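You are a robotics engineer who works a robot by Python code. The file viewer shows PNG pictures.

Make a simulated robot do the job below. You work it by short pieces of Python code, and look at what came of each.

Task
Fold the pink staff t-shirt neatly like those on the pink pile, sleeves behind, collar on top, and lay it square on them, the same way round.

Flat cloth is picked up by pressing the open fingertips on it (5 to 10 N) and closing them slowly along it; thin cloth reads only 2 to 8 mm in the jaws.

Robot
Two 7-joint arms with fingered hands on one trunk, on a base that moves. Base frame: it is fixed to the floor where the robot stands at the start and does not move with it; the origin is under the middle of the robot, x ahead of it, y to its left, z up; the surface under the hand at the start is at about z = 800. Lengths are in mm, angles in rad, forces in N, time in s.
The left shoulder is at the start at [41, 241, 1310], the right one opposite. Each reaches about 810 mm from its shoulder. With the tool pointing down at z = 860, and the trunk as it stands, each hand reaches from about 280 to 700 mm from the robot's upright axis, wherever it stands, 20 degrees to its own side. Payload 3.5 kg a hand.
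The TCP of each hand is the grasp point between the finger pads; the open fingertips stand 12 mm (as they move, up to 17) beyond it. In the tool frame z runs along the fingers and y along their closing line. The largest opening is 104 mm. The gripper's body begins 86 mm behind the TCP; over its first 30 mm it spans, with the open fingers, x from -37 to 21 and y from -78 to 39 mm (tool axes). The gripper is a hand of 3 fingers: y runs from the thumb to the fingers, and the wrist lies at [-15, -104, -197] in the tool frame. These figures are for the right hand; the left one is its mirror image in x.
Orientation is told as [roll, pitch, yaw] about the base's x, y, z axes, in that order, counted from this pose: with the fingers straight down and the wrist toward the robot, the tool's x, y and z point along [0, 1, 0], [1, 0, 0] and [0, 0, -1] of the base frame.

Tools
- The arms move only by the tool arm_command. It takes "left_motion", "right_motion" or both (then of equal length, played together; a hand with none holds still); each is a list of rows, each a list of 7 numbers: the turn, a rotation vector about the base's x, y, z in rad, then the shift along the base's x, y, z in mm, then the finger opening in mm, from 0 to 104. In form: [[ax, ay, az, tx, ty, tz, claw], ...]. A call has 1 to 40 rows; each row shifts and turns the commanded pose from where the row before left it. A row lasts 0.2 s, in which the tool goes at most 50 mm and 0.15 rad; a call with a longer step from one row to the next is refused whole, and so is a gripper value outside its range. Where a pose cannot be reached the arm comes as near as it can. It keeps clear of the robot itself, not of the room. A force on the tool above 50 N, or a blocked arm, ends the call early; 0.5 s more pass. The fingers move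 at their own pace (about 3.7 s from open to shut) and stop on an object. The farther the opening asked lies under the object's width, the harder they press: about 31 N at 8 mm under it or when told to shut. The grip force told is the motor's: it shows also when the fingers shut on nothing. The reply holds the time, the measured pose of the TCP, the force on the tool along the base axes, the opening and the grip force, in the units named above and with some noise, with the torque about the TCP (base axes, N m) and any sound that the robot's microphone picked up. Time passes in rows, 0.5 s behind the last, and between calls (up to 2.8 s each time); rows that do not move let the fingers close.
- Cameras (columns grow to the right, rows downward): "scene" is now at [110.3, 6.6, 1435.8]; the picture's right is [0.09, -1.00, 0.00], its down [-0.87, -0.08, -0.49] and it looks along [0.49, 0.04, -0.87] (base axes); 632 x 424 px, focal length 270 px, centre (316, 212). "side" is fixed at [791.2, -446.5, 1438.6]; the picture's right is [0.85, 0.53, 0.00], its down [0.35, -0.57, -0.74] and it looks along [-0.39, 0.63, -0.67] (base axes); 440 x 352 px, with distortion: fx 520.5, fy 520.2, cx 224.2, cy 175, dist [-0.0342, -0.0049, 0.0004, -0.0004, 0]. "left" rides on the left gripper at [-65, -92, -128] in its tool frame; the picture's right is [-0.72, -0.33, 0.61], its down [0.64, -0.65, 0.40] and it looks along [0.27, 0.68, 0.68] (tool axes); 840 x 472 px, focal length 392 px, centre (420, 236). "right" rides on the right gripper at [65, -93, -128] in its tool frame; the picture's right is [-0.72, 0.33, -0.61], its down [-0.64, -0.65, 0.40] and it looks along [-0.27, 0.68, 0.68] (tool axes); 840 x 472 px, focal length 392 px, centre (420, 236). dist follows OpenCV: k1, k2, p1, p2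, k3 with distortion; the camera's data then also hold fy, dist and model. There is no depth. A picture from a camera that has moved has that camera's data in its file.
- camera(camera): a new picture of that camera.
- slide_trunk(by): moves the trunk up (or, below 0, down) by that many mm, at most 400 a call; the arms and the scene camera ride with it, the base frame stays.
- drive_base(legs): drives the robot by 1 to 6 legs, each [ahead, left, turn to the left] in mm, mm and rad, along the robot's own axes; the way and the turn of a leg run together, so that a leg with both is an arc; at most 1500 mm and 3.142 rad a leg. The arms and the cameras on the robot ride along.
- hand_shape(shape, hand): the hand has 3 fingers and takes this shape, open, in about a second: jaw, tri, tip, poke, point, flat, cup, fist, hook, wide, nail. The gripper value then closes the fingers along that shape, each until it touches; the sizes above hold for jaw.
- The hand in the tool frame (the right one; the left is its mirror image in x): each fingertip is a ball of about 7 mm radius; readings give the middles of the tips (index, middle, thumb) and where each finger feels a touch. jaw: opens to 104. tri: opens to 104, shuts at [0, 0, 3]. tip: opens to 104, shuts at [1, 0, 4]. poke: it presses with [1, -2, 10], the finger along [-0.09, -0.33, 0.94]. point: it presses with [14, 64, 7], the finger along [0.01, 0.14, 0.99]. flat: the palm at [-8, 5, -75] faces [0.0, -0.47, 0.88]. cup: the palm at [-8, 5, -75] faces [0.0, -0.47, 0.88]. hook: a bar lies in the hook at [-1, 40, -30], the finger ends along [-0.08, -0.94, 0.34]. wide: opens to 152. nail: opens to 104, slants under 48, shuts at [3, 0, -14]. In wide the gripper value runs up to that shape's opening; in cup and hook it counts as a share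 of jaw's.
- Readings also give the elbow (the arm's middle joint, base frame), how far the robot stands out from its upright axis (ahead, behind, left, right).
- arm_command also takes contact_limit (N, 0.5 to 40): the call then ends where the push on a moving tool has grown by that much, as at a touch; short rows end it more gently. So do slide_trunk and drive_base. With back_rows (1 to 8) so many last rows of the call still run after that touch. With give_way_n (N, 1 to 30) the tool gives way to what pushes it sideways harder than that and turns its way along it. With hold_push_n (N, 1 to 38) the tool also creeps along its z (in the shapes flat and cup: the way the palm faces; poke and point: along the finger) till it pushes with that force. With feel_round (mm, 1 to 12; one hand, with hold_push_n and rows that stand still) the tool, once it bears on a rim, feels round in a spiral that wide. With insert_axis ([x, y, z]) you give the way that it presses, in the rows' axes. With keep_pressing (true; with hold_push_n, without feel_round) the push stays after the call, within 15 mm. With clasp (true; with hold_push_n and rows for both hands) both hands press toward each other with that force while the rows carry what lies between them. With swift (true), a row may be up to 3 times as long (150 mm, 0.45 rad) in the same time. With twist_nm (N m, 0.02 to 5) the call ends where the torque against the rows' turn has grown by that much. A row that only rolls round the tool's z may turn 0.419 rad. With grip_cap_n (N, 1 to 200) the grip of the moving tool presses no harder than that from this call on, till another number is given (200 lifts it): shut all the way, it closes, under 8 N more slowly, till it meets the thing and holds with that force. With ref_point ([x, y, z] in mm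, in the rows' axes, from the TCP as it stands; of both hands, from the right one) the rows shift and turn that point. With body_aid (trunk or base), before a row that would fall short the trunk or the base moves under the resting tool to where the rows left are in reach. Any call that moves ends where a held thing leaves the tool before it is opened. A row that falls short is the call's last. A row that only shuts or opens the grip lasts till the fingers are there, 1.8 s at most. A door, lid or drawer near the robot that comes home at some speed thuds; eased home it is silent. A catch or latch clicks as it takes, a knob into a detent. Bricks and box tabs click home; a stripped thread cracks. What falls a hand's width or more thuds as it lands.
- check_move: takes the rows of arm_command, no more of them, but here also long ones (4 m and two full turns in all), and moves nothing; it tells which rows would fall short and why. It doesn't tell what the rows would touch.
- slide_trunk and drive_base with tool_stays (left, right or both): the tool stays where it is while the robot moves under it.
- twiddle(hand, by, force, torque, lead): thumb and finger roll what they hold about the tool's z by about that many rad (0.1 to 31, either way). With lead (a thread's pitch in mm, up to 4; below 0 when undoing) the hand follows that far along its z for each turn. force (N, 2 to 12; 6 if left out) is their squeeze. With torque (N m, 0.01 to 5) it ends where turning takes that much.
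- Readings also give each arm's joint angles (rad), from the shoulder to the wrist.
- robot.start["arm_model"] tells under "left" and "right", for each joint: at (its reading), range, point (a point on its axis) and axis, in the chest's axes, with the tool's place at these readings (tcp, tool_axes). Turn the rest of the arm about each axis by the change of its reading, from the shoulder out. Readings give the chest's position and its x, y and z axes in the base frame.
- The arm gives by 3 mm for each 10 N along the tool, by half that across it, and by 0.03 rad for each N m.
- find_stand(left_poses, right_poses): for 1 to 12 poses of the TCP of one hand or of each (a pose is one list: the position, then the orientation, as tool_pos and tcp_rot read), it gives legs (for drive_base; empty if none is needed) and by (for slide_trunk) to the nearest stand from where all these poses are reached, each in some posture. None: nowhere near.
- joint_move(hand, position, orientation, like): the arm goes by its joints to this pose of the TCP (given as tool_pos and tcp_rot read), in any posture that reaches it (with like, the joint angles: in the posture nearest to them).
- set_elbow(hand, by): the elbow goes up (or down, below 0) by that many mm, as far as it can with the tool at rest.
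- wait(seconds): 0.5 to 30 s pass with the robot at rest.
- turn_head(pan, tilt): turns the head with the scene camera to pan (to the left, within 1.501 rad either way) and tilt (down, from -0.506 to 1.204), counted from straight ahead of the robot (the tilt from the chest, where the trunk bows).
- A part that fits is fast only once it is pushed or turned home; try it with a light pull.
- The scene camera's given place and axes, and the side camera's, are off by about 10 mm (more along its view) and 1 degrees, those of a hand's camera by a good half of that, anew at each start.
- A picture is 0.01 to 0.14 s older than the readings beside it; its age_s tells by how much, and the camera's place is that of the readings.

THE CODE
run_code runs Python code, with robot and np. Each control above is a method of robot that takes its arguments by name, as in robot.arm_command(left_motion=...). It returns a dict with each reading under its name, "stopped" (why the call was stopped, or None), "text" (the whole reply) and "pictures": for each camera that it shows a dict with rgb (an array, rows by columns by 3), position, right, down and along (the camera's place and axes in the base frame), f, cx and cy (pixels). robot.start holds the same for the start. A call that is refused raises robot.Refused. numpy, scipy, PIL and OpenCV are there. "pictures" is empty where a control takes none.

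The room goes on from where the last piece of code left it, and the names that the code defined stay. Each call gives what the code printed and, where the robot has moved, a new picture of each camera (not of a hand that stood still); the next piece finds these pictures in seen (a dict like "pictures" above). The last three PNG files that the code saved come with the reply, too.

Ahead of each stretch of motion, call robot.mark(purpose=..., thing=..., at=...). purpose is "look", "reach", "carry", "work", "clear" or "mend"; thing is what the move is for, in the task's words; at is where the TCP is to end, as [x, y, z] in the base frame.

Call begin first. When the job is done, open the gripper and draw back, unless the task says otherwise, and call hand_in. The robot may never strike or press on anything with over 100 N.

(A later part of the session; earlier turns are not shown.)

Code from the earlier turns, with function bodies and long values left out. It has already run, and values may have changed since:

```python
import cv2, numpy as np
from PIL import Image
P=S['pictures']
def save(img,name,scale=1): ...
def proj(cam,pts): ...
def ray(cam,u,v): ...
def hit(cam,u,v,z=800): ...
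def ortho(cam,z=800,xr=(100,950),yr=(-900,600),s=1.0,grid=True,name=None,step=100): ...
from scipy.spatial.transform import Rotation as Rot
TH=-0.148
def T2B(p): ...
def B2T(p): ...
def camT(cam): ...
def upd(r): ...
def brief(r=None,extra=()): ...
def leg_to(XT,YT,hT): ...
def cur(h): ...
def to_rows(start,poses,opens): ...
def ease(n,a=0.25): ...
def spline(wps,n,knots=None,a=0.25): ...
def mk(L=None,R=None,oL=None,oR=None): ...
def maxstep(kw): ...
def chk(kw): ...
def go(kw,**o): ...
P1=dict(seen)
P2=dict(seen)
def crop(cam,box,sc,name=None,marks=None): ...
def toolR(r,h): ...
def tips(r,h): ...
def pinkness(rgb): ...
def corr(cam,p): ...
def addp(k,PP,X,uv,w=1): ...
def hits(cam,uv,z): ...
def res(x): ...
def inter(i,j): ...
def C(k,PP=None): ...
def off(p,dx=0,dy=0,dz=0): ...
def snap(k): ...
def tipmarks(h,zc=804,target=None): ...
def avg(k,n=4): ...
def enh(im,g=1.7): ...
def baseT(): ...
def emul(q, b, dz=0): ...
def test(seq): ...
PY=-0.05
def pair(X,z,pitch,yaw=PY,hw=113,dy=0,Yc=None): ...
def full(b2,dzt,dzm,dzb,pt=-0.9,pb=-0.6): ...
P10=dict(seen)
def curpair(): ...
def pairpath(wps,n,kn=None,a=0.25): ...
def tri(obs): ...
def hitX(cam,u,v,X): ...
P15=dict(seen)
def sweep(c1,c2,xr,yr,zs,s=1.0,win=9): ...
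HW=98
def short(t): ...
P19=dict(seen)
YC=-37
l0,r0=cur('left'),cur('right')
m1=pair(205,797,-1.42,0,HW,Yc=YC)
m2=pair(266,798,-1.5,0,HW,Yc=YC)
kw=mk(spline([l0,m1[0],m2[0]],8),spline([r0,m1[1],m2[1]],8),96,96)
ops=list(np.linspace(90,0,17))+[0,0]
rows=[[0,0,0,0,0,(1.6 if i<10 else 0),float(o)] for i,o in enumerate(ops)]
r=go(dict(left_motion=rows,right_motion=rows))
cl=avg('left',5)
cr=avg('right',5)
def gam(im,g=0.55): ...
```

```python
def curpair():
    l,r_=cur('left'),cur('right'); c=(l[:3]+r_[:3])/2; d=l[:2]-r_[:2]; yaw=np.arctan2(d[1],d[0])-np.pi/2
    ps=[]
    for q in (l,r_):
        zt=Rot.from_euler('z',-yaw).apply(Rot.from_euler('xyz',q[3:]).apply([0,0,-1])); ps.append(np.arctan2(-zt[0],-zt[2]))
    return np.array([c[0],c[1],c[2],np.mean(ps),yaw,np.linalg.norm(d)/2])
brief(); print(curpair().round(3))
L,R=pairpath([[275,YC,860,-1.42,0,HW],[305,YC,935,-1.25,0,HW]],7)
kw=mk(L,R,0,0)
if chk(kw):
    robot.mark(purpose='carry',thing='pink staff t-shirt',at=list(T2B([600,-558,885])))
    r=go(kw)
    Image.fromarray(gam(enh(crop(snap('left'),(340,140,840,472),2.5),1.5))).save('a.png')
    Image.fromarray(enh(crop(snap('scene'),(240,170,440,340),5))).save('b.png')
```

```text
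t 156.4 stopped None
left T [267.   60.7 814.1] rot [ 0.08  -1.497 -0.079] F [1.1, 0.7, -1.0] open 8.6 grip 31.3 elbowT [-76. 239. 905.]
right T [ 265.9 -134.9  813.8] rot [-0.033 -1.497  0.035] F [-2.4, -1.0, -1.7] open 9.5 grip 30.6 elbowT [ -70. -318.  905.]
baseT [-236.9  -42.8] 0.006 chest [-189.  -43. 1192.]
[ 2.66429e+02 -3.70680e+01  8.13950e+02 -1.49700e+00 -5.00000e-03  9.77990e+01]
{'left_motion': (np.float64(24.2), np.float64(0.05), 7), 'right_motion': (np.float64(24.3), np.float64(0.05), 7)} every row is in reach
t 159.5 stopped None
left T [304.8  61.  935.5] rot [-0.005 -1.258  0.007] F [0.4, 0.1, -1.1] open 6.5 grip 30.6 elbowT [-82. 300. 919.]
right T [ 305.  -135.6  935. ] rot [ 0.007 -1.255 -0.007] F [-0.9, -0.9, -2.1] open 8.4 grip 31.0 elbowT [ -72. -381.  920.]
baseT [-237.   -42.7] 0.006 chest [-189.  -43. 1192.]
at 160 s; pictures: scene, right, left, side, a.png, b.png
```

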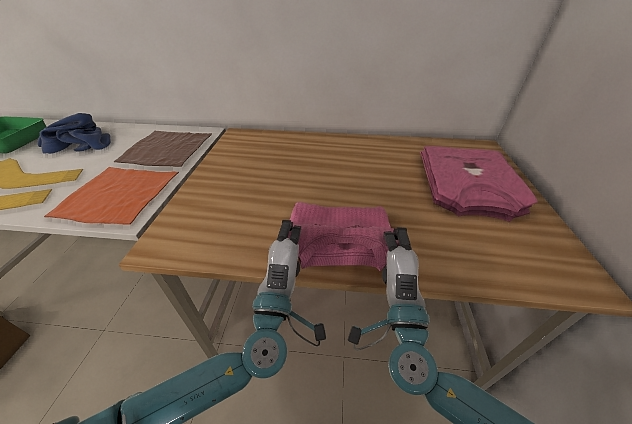

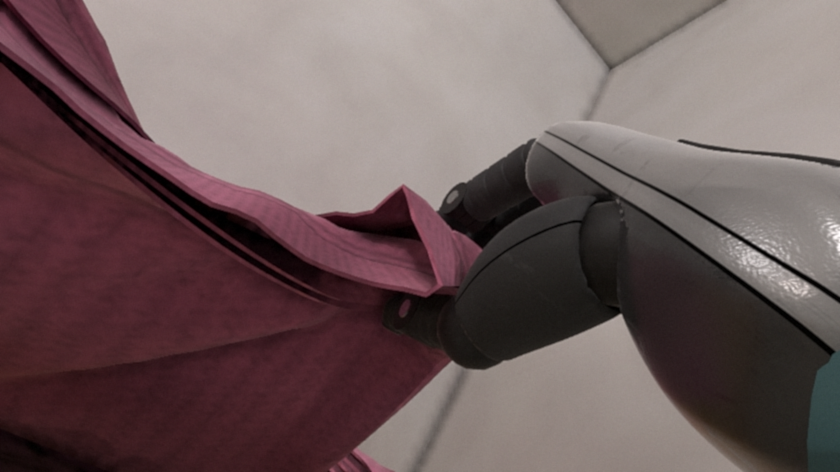

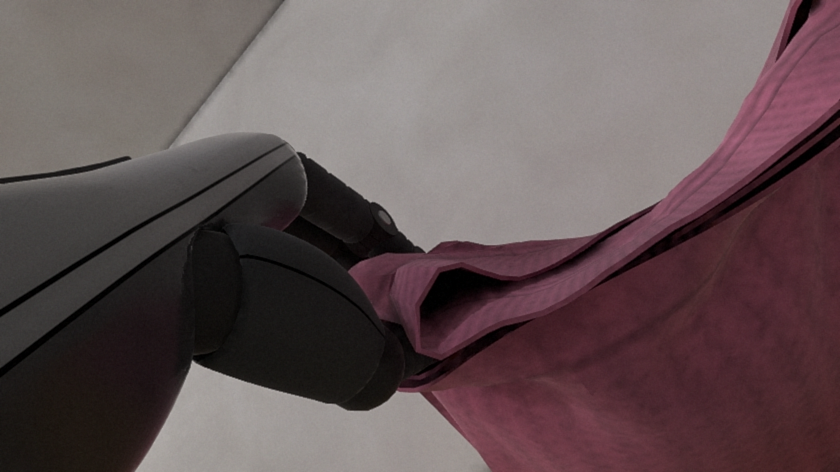

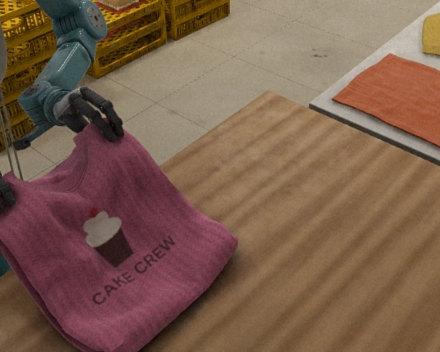

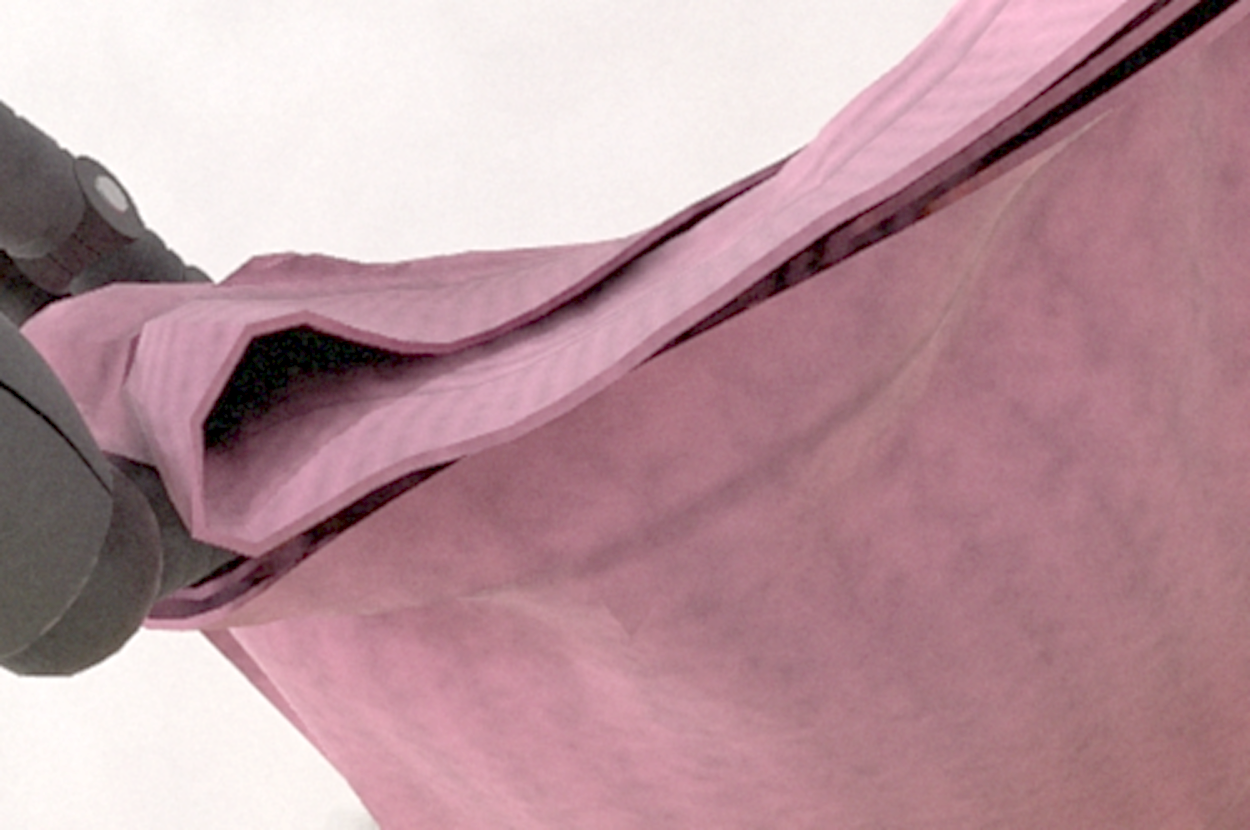

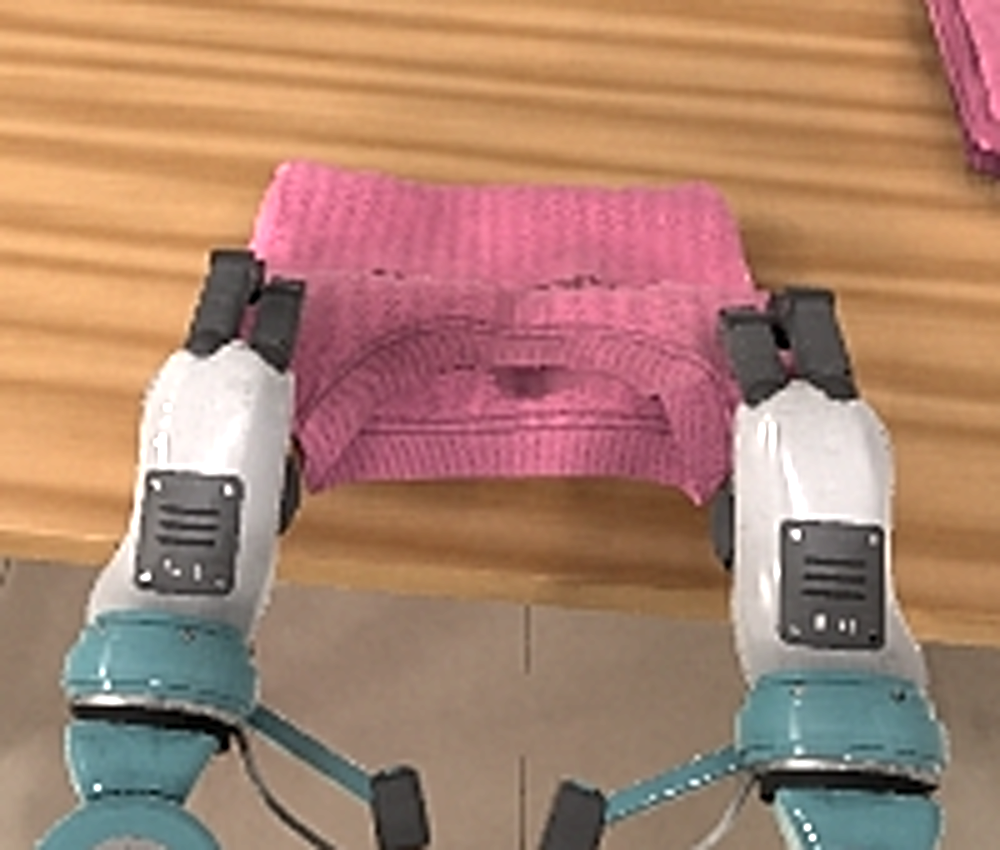

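```python
L,R=pairpath([[375,YC,1030,-1.1,0,HW],[440,YC,1115,-1.02,0.0,HW],[480,-70,1200,-1.0,0.15,HW]],13)
kw=mk(L,R,0,0)
if chk(kw):
    r=go(kw); print(r['stands out'])
    Image.fromarray(enh(crop(snap('scene'),(230,50,470,280),4.5))).save('b.png')
```

```text
{'left_motion': (np.float64(36.4), np.float64(0.048), 13), 'right_motion': (np.float64(36.4), np.float64(0.048), 13)} every row is in reach
t 163.4 stopped None
left T [ 465.5   26.9 1199.2] rot [-0.005 -0.991  0.153] F [-0.3, -0.2, -1.1] open 6.4 grip 31.6 elbowT [ 107.  200. 1067.]
right T [ 495.2 -167.2 1200. ] rot [-0.009 -0.995  0.152] F [-1.7, 0.4, -2.3] open 5.9 grip 31.2 elbowT [  98. -377. 1080.]
baseT [-236.9  -42.7] 0.006 chest [-189.  -43. 1193.]
[760.0, 240.0, 310.0, 410.0]
at 164 s; pictures: scene, right, left, side, b.png
```

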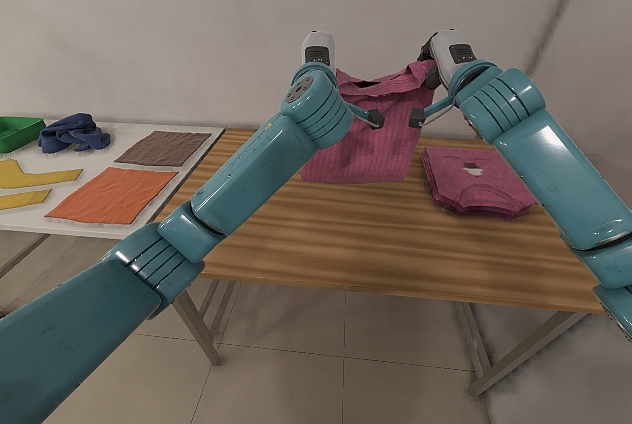

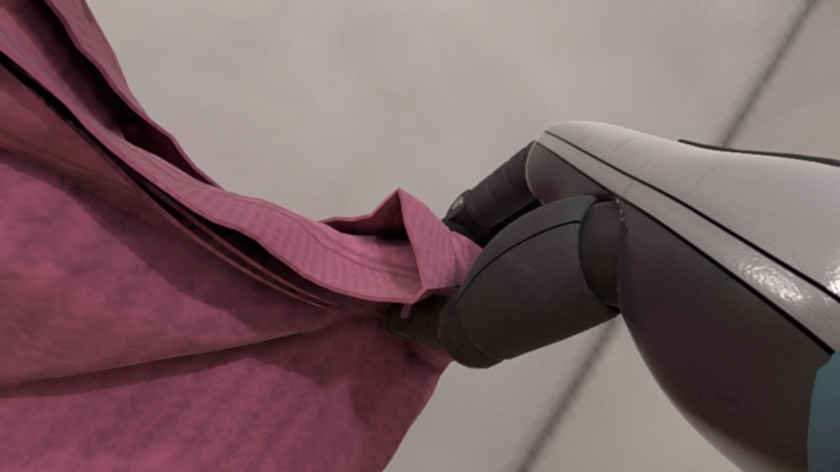

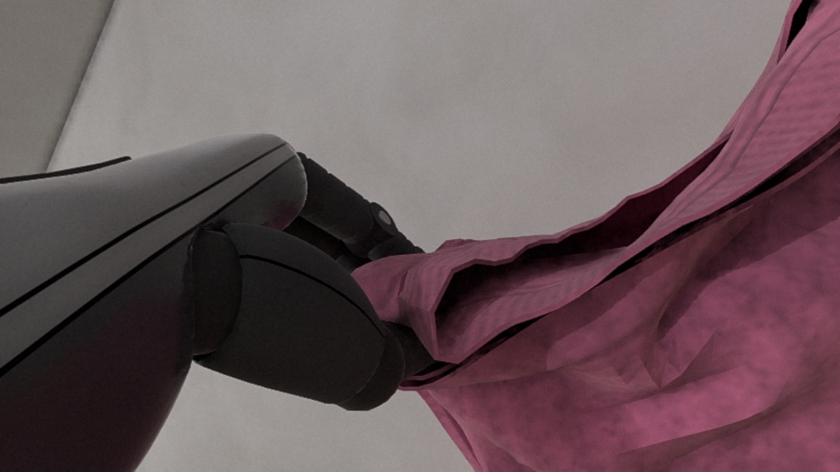

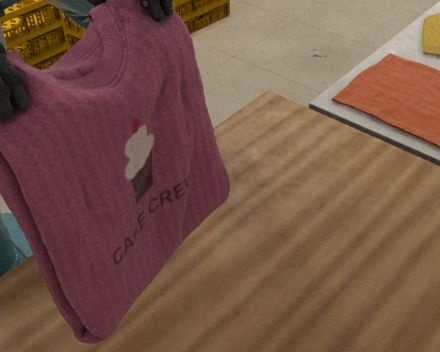

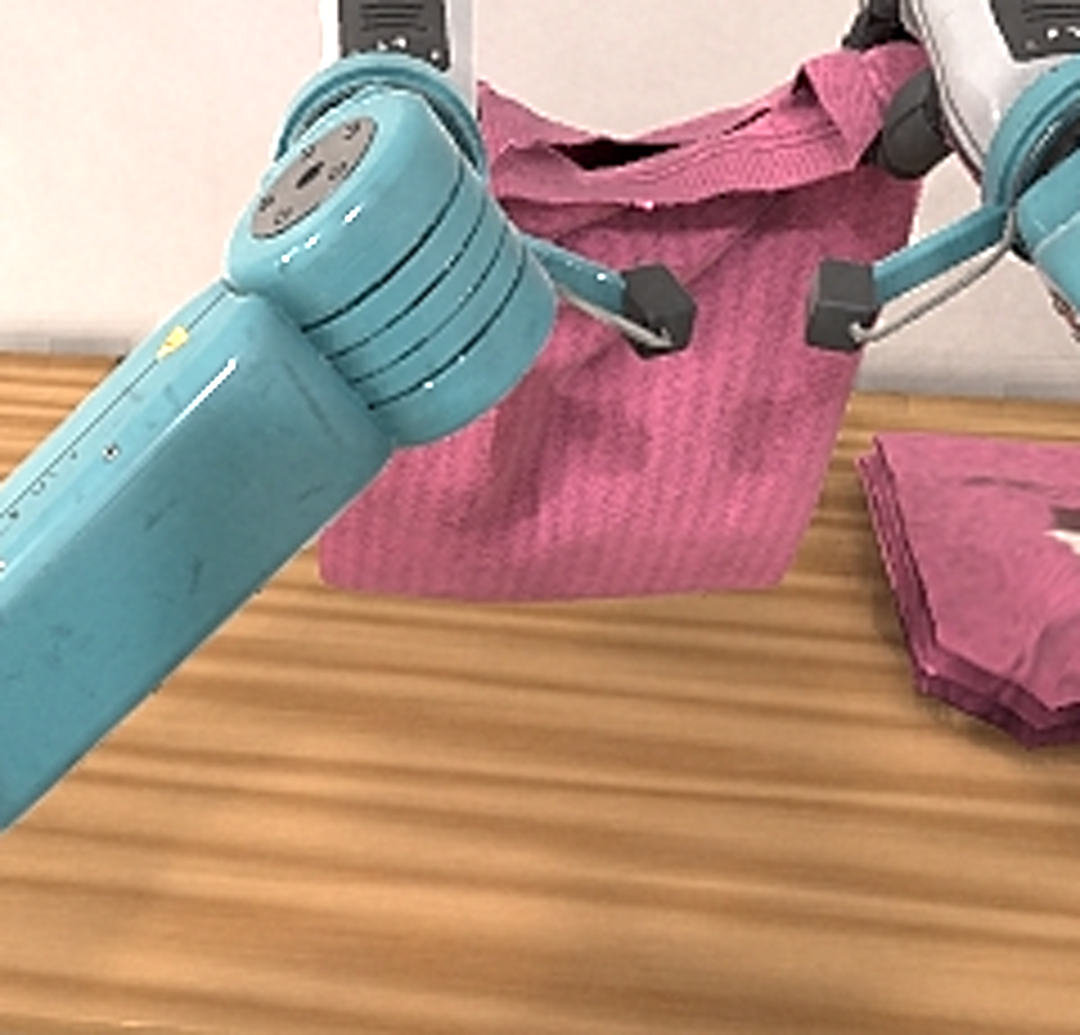

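```python
P21=dict(seen)
cs=avg('scene',3); cd=avg('side',3)
print('L bottom',tri([(cs,(301.5,180)),(cd,(226,199))]).round(),'R bottom',tri([(cs,(403,180)),(cd,(88,341))]).round(), curpair().round(2))
ims=[]
for PP in (P2,P10,P15,P19):
    ims.append(ortho(C('scene',PP),z=850,xr=(490,940),yr=(-660,-280),s=1.0,step=50))
Image.fromarray(enh(np.hstack(ims),1.4)).save('a.png')
# cherry on the pile in several views
def cherry(c):
    uv=proj(c,[697,-466,850]); u,v=np.round(uv).astype(int); w=c['rgb'][v-6:v+7,u-6:u+7].astype(float)
    s=np.maximum(0,(w[...,0]-w[...,2])/(w.sum(-1)+1)-0.21)**2; yy,xx=np.mgrid[-6:7,-6:7]
    return (u+0.5+(s*xx).sum()/s.sum(),v+0.5+(s*yy).sum()/s.sum())
ob=[(C('scene',PP),) for PP in (P2,P10,P15,P19)]+[(C('right',P),),(C('right',P1),)]
ob=[(o[0],cherry(o[0])) for o in ob]
print('cherry',tri(ob).round(1),[hit(c,*uv,z=850).round()[:2] for c,uv in ob])
def toB(q): return list(map(float,T2B(q[:3])))+[float(q[3]),float(q[4]),float(q[5]+TH)]
for Xf in (875,900,930):
    l,r_=pair(Xf,1160,-1.1,PY,HW)
    print(Xf,robot.find_stand(left_poses=[toB(l)],right_poses=[toB(r_)])['text'].replace('\n',' '))
```

```text
L bottom [520.  77. 925.] R bottom [ 546. -192.  926.] [ 4.8034e+02 -7.0140e+01  1.1996e+03 -9.9000e-01  1.5000e-01  9.8200e+01]
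cherry [ 698.9 -468.   850. ] [array([ 697., -466.]), array([ 702., -470.]), array([ 699., -467.]), array([ 699., -467.]), array([ 698., -469.]), array([ 697., -467.])]
875 legs: [[450.0, -300.0, 0.0]] by: 0.0
900 legs: [[450.0, -225.0, 0.0], [0.0, 0.0, -0.262]] by: 0.0
930 legs: [[450.0, -300.0, 0.0], [0.0, 0.0, -0.262]] by: 0.0
at 165 s; pictures: scene, side, a.png
```

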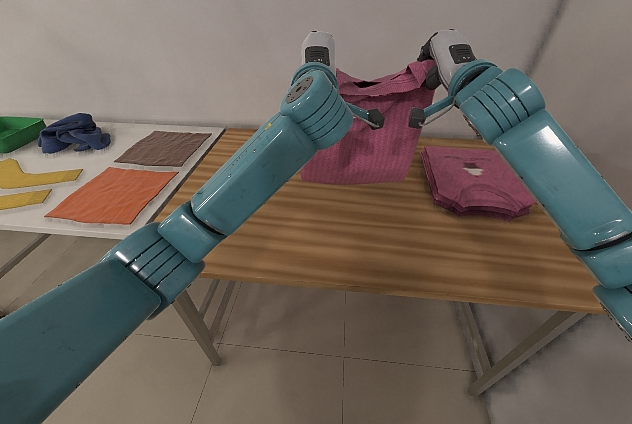

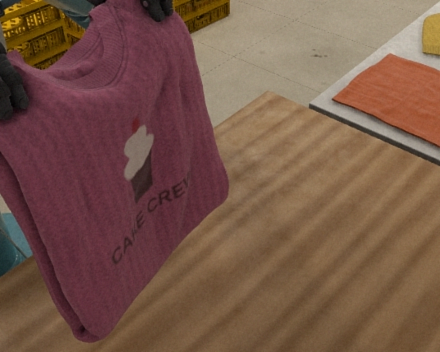

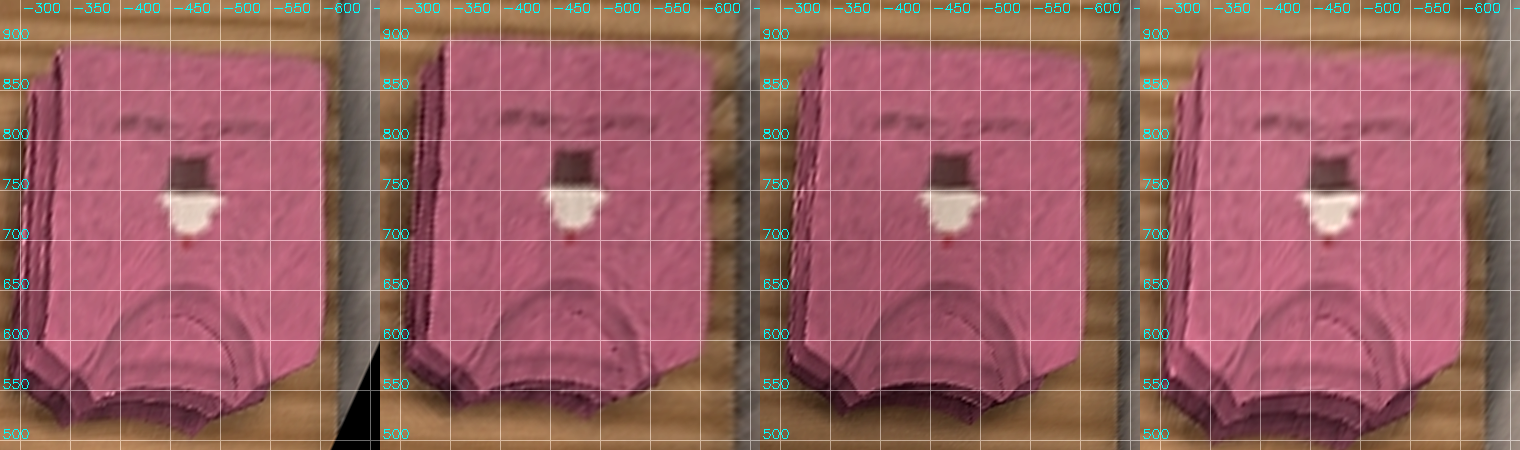

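```python
PY=-0.045
def pileY(X): return -463+(X-590)*np.tan(PY)
r=upd(robot.set_elbow(hand='right',by=-40)); brief(); print(r['stands out'])
b2=(145,-125,-0.35)
def pp(X,z,p,yaw=PY,dy=0): return pair(X,z,p,yaw,HW,Yc=pileY(X)+dy)
print(test([(*pp(X,z,p),b2,0) for X,z,p in ((860,1170,-1.05),(855,1135,-1.05),(790,1075,-1.05),(700,985,-1.05),(640,920,-1.05),(605,888,-1.05))]))
```

```text
t 165.6 stopped None
left T [ 465.4   27.  1199.2] rot [-0.005 -0.991  0.152] F [0.1, -0.1, -1.0] open 6.4 grip 30.6 elbowT [ 107.  200. 1067.]
right T [ 495.5 -166.9 1199.8] rot [-0.009 -0.995  0.153] F [-0.5, -0.2, -1.9] open 5.9 grip 30.5 elbowT [  93. -326. 1042.]
baseT [-236.9  -42.7] 0.006 chest [-189.  -43. 1192.]
[760.0, 240.0, 310.0, 350.0]
every row is in reach
at 166 s; pictures: scene, side
```

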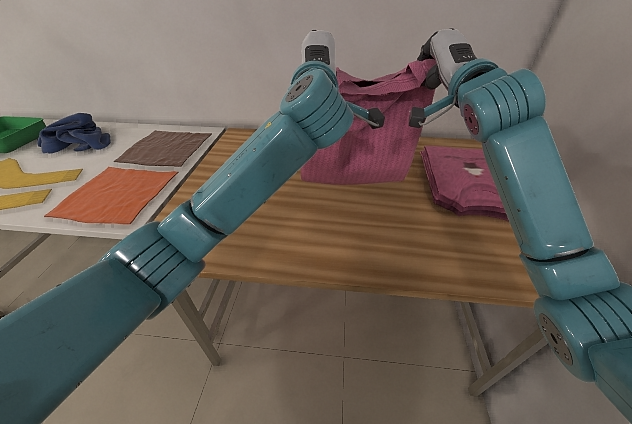

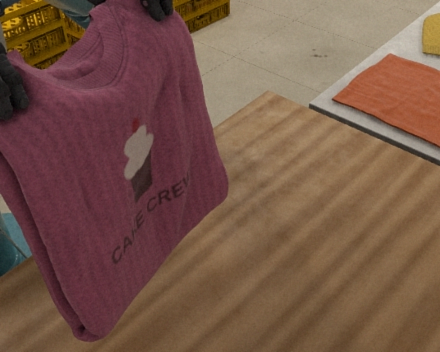

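```python
r=upd(robot.drive_base(legs=[leg_to(140,-130,-0.35)])); brief(); print(r['stands out'],curpair().round(3))
cs=snap('scene'); Image.fromarray(enh(crop(cs,(220,30,520,300),4))).save('b.png')
```

```text
t 168.6 stopped None
left T [ 815.3 -312.2 1199. ] rot [-0.005 -0.991 -0.206] F [-0.2, -0.3, -1.1] open 6.3 grip 31.3 elbowT [ 540.  -24. 1067.]
right T [ 775.8 -503.9 1199.4] rot [-0.007 -0.995 -0.208] F [-1.4, 0.3, -2.2] open 5.9 grip 30.9 elbowT [ 343. -511. 1042.]
baseT [ 129.5 -128.9] -0.359 chest [ 178. -148. 1192.]
[760.0, 240.0, 310.0, 350.0] [ 7.95568e+02 -4.08046e+02  1.19920e+03 -9.93000e-01 -2.03000e-01  9.78840e+01]
at 169 s; pictures: scene, right, left, side, b.png
```

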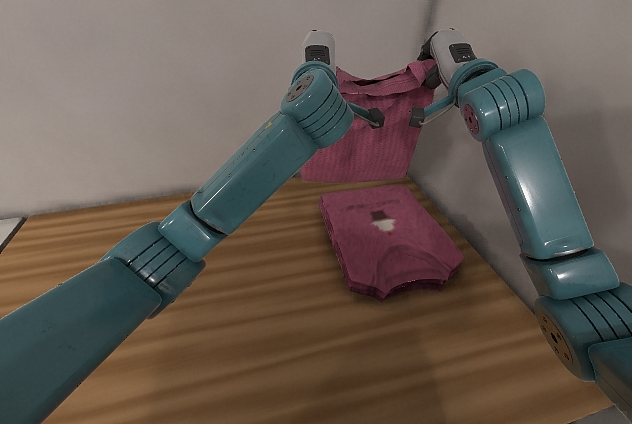

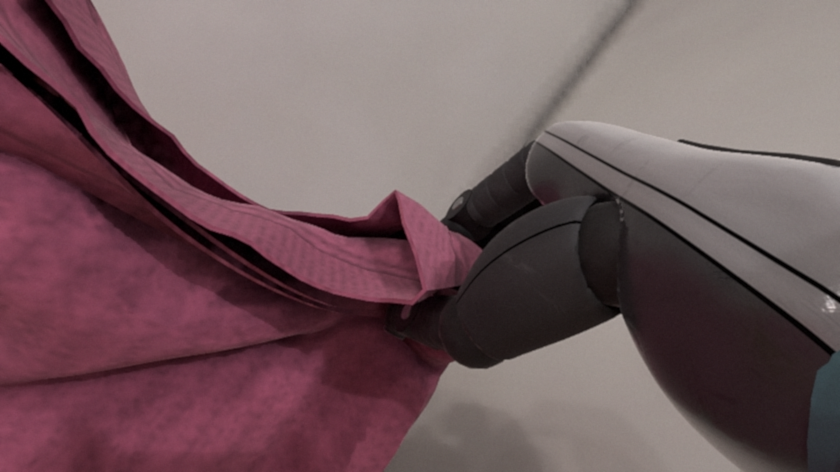

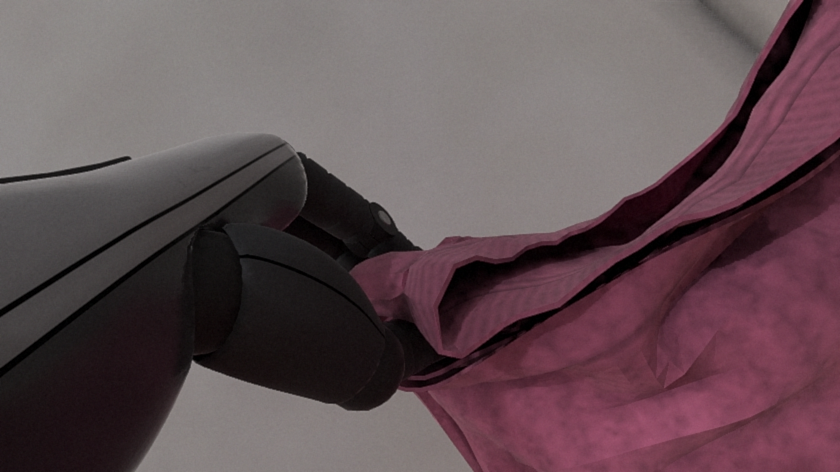

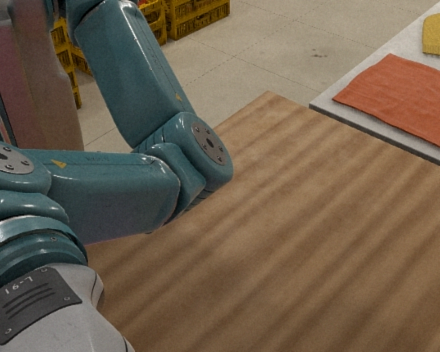

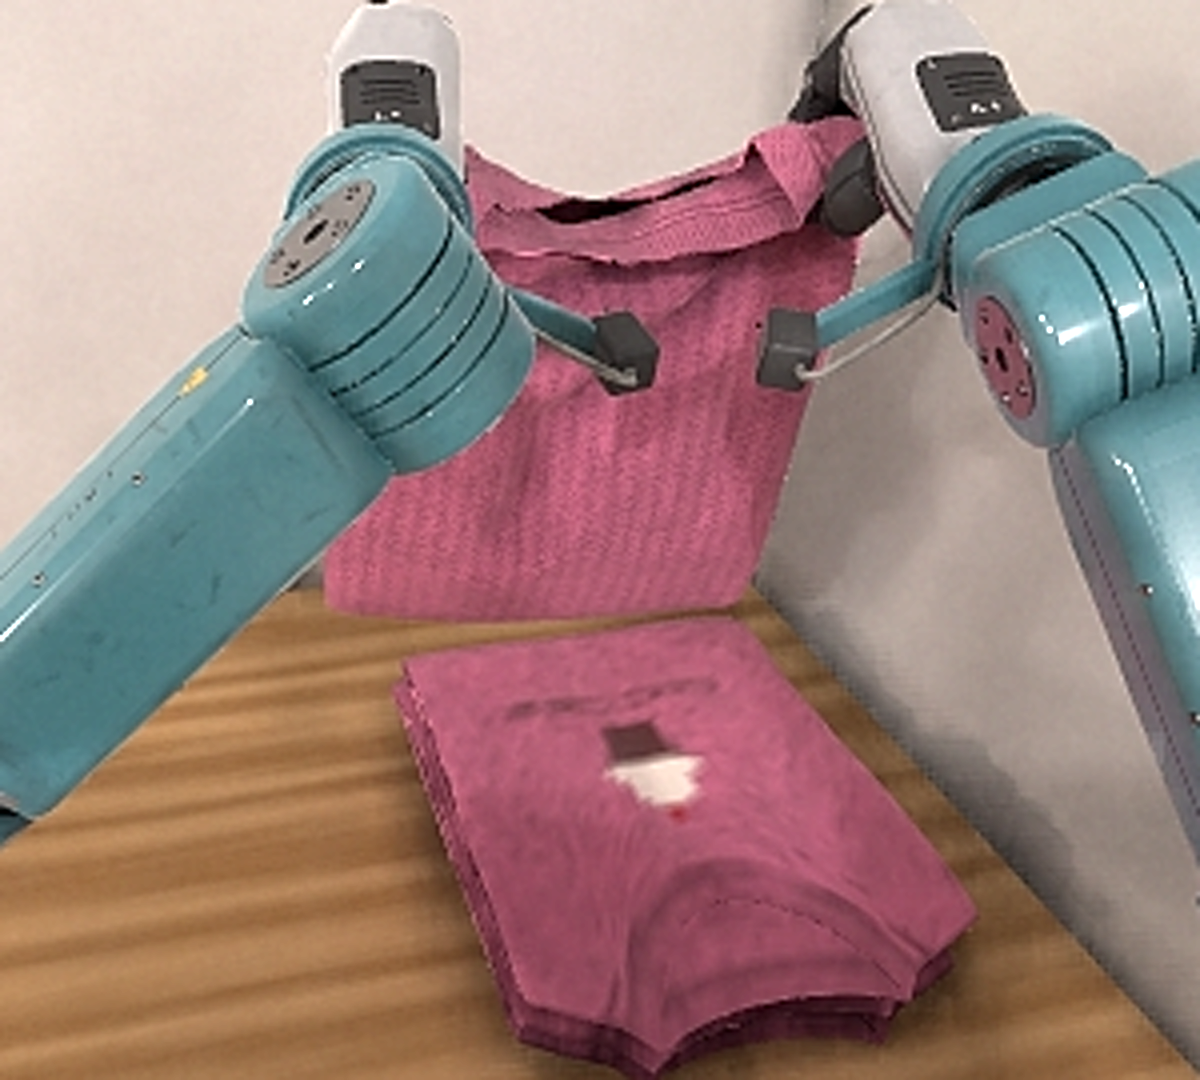

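```python
P22=dict(seen)
L,R=pairpath([[840,pileY(840)-5,1150,-1.0,PY+0.035,HW]],8)
kw=mk(L,R,0,0)
if chk(kw):
    r=go(kw); print(r['stands out'])
    cs=avg('scene',3)
    quad=[[897,-343,850],[883,-608,850]]
    Image.fromarray(enh(crop(cs,(290,120,490,310),6,marks=proj(cs,quad)))).save('b.png')
    ortho(cs,z=866,xr=(490,1000),yr=(-700,-250),s=2,step=50,name='o_scene.png')
```

```text
{'left_motion': (np.float64(14.9), np.float64(0.032), 8), 'right_motion': (np.float64(18.2), np.float64(0.032), 8)} every row is in reach
t 171.9 stopped None
left T [ 840.8 -381.2 1150.1] rot [-0.002 -1.002 -0.007] F [0.1, 0.1, -0.4] open 6.3 grip 31.4 elbowT [ 519. -106. 1129.]
right T [ 838.9 -577.2 1150.6] rot [-0.003 -0.998 -0.011] F [-1.6, 0.0, -2.2] open 5.9 grip 31.0 elbowT [ 341. -569. 1123.]
baseT [ 130. -129.] -0.359 chest [ 178. -148. 1192.]
[840.0, 240.0, 300.0, 410.0]
at 172 s; pictures: scene, right, left, side, b.png, o_scene.png
```

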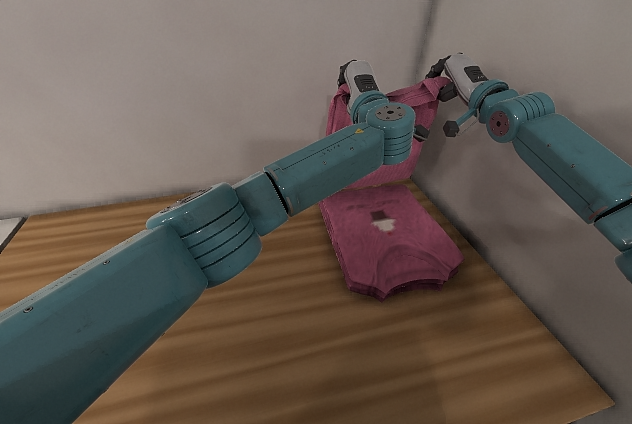

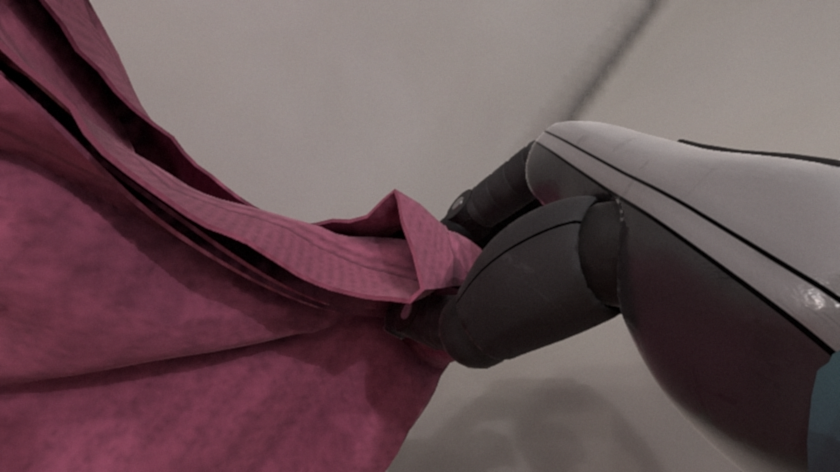

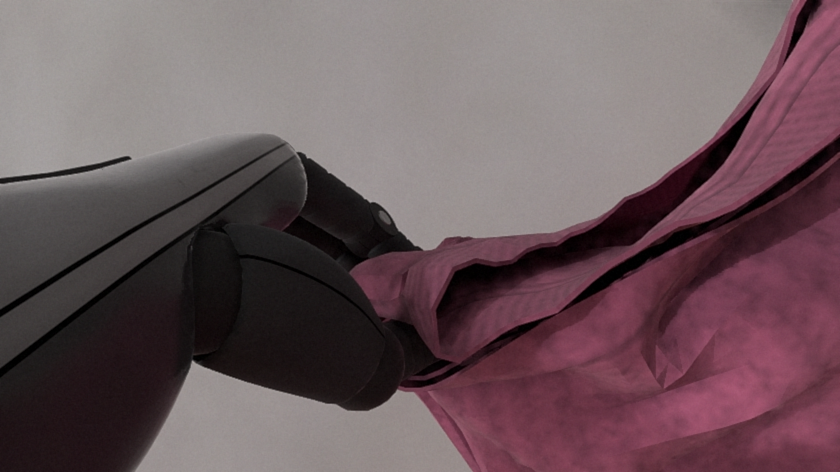

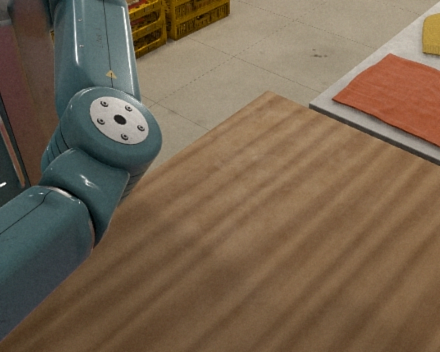

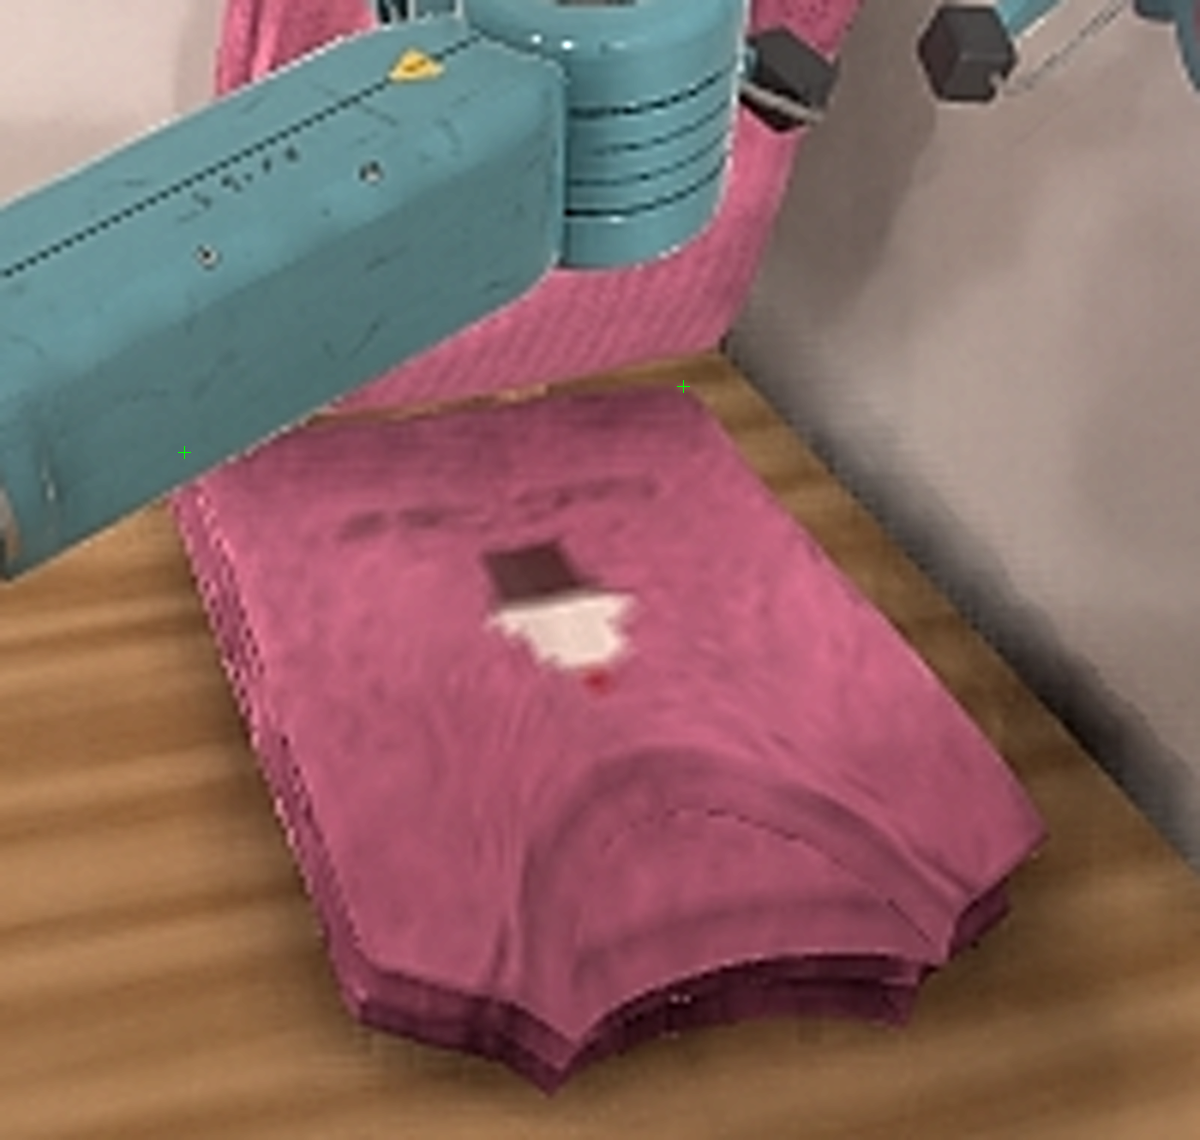

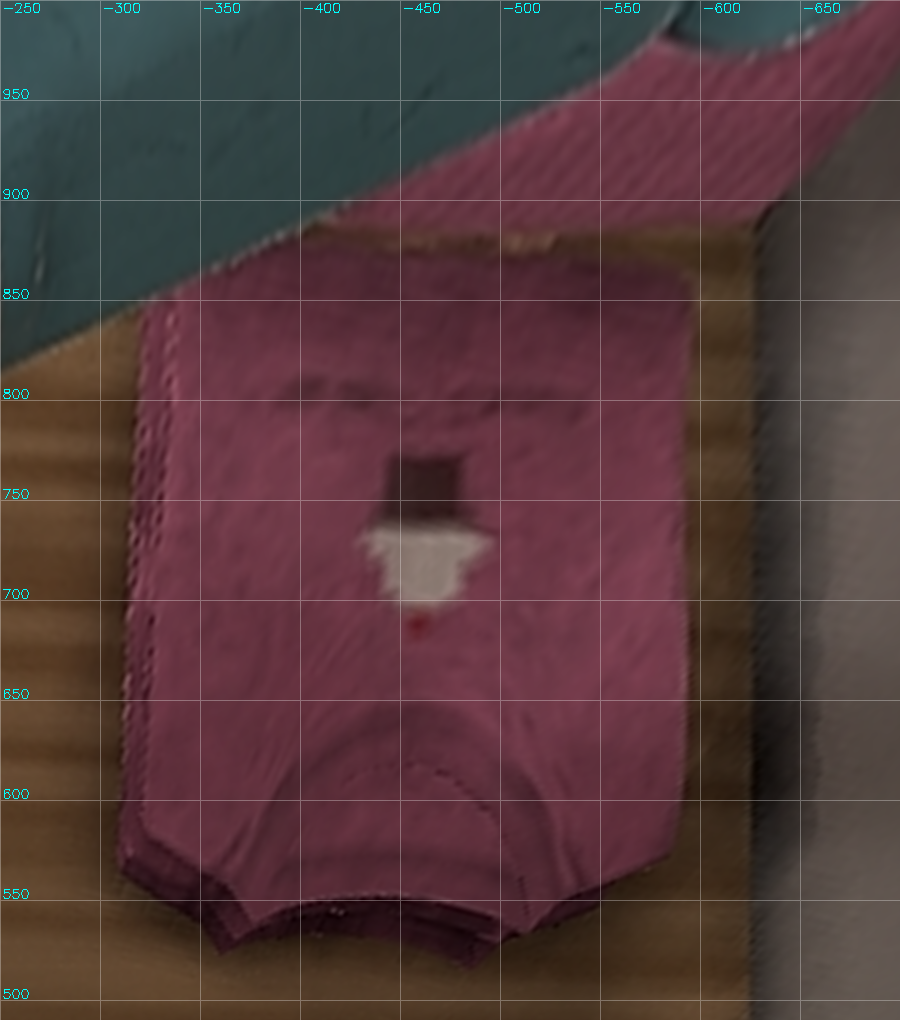

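```python
robot.mark(purpose='carry',thing='pink staff t-shirt',at=list(T2B([605,-561,886])))
r=upd(robot.set_elbow(hand='right',by=-40)); brief()
L,R=pairpath([[848,pileY(848)+1,1128,-1.0,PY+0.02,HW],[825,pileY(825)+1,1103,-1.02,PY+0.01,HW],[785,pileY(785),1075,-1.04,PY,HW]],8)
kw=mk(L,R,0,0)
if chk(kw):
    r=go(kw); print(r['stands out'],r['right_joint angles'])
    cs=avg('scene',2)
    Image.fromarray(enh(crop(cs,(290,90,520,310),5,marks=proj(cs,quad)))).save('b.png')
```

```text
t 173.6 stopped None
left T [ 840.9 -381.3 1149.8] rot [-0.002 -1.002 -0.009] F [0.2, -0.1, -0.3] open 6.3 grip 30.5 elbowT [ 519. -106. 1129.]
right T [ 838.8 -576.4 1149.8] rot [-0.002 -0.997 -0.009] F [-1.4, -0.8, -1.8] open 5.9 grip 31.3 elbowT [ 354. -533. 1087.]
baseT [ 130. -129.] -0.359 chest [ 179. -148. 1192.]
{'left_motion': (np.float64(18.9), np.float64(0.014), 8), 'right_motion': (np.float64(19.5), np.float64(0.014), 8)} every row is in reach
t 176.0 stopped None
left T [ 789.2 -373.8 1075. ] rot [-0.004 -1.037 -0.039] F [0.7, -1.0, -0.4] open 6.3 grip 30.8 elbowT [ 536.  -73. 1112.]
right T [ 780.2 -569.4 1075.6] rot [ 0.007 -1.042 -0.046] F [-0.8, 0.8, -1.8] open 5.9 grip 31.2 elbowT [ 297. -525.  996.]
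baseT [ 130. -129.] -0.359 chest [ 179. -148. 1192.]
[780.0, 240.0, 300.0, 380.0] [0.899, 0.269, -0.278, 1.309, 0.768, -0.319, -0.314]
at 176 s; pictures: scene, right, left, side, b.png
```

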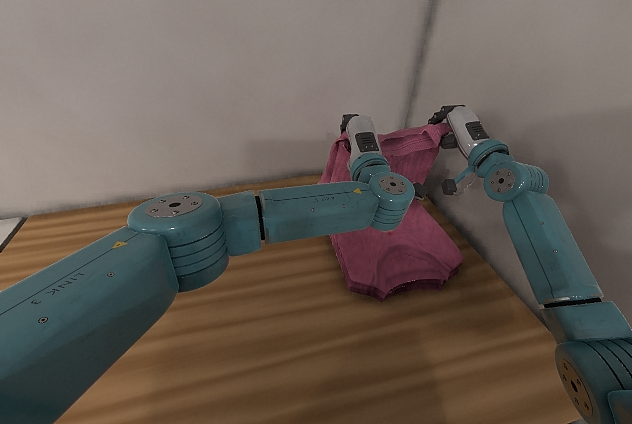

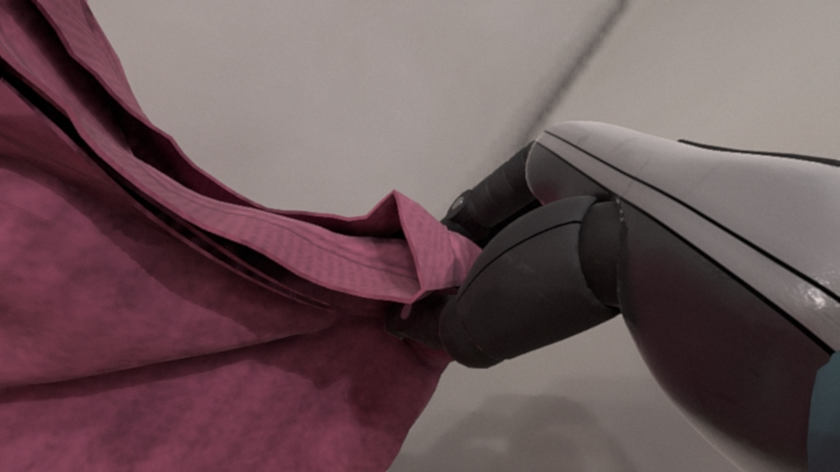

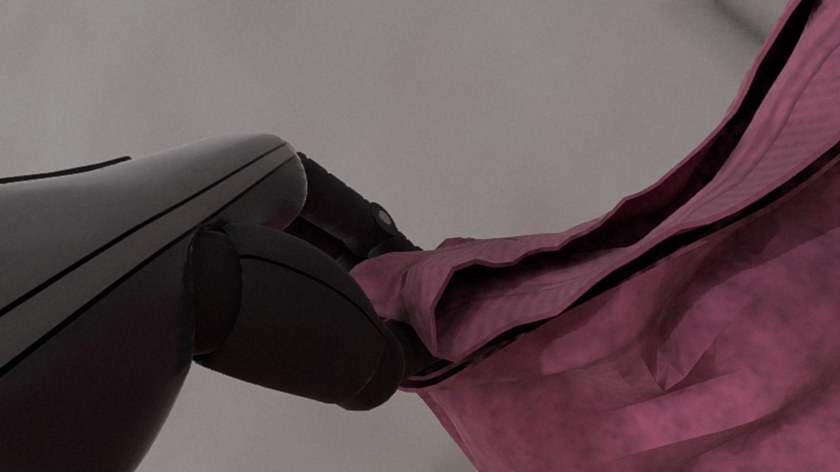

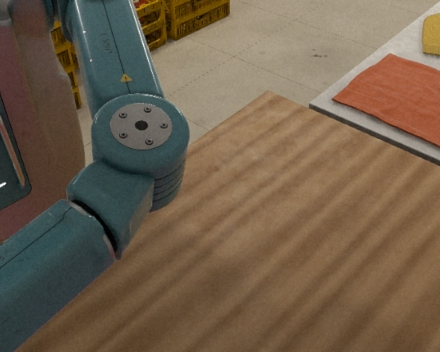

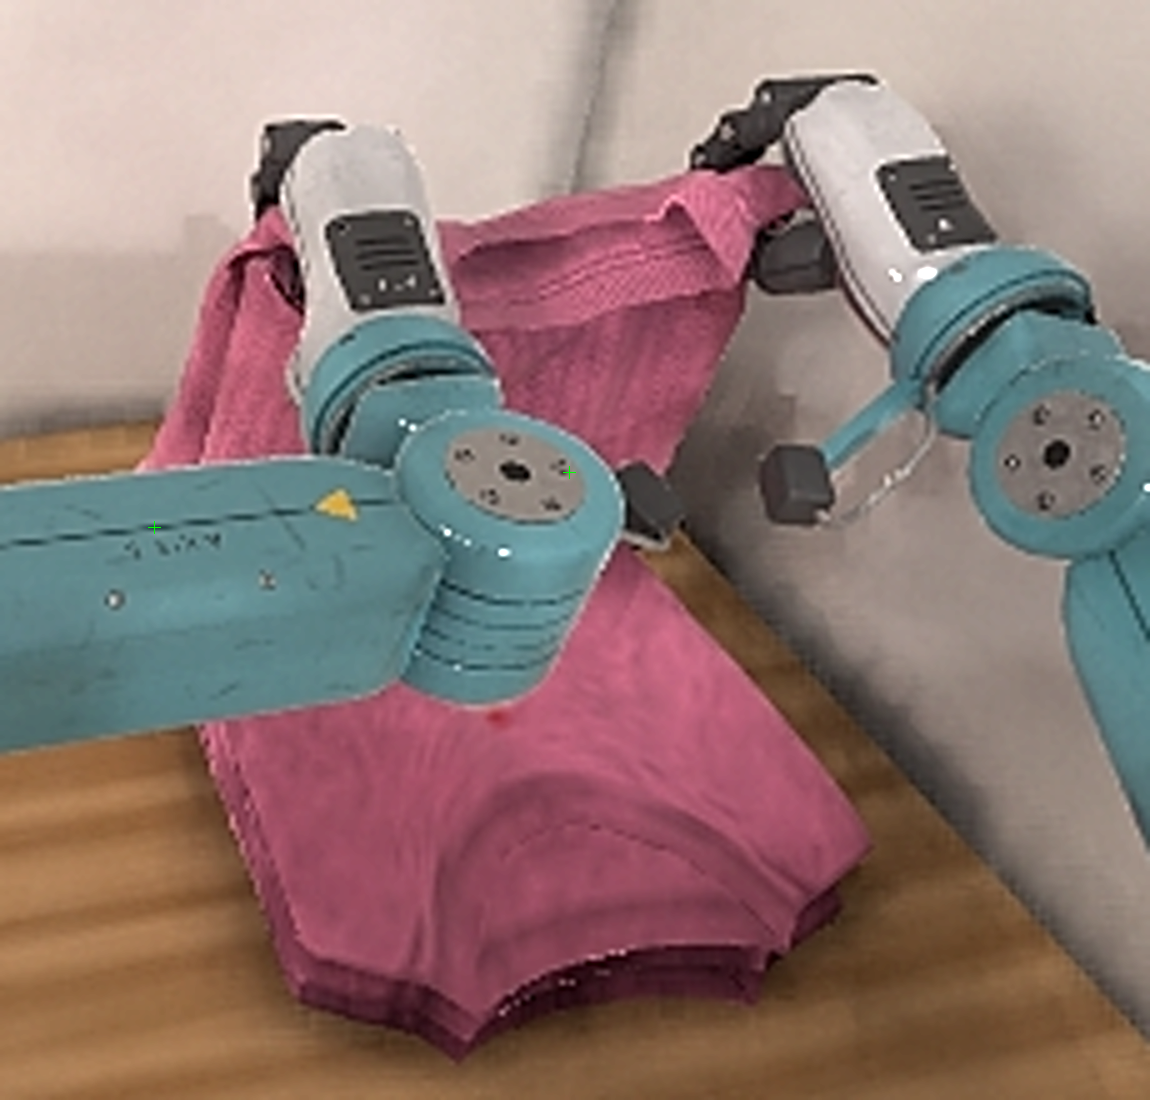

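```python
L,R=pairpath([[735,pileY(735),1030,-1.05,PY,HW],[675,pileY(675),970,-1.05,PY,HW],[640,pileY(640),925,-1.05,PY,HW]],10)
kw=mk(L,R,0,0)
if chk(kw):
    r=go(kw); print(r['stands out'],r['right_joint angles'])
    cs=avg('scene',2)
    Image.fromarray(enh(crop(cs,(290,130,520,330),5,marks=proj(cs,quad)))).save('b.png')
    ortho(cs,z=875,xr=(490,1000),yr=(-700,-250),s=2,step=50,name='o_scene.png')
```

```text
{'left_motion': (np.float64(27.9), np.float64(0.006), 10), 'right_motion': (np.float64(27.9), np.float64(0.007), 10)} every row is in reach
t 178.8 stopped None
left T [ 644.2 -367.4  925.6] rot [ 0.005 -1.056 -0.053] F [0.7, -0.3, -0.1] open 6.3 grip 31.2 elbowT [459. -70. 989.]
right T [ 635.4 -563.6  925.3] rot [-0.014 -1.049 -0.039] F [-1.0, 0.3, -1.8] open 5.4 grip 31.5 elbowT [ 133. -542.  934.]
baseT [ 130. -129.] -0.359 chest [ 178. -148. 1192.]
[650.0, 240.0, 300.0, 460.0] [0.321, 0.531, -0.319, 1.653, 0.84, 0.04, -0.288]
at 179 s; pictures: scene, right, left, side, b.png, o_scene.png
```

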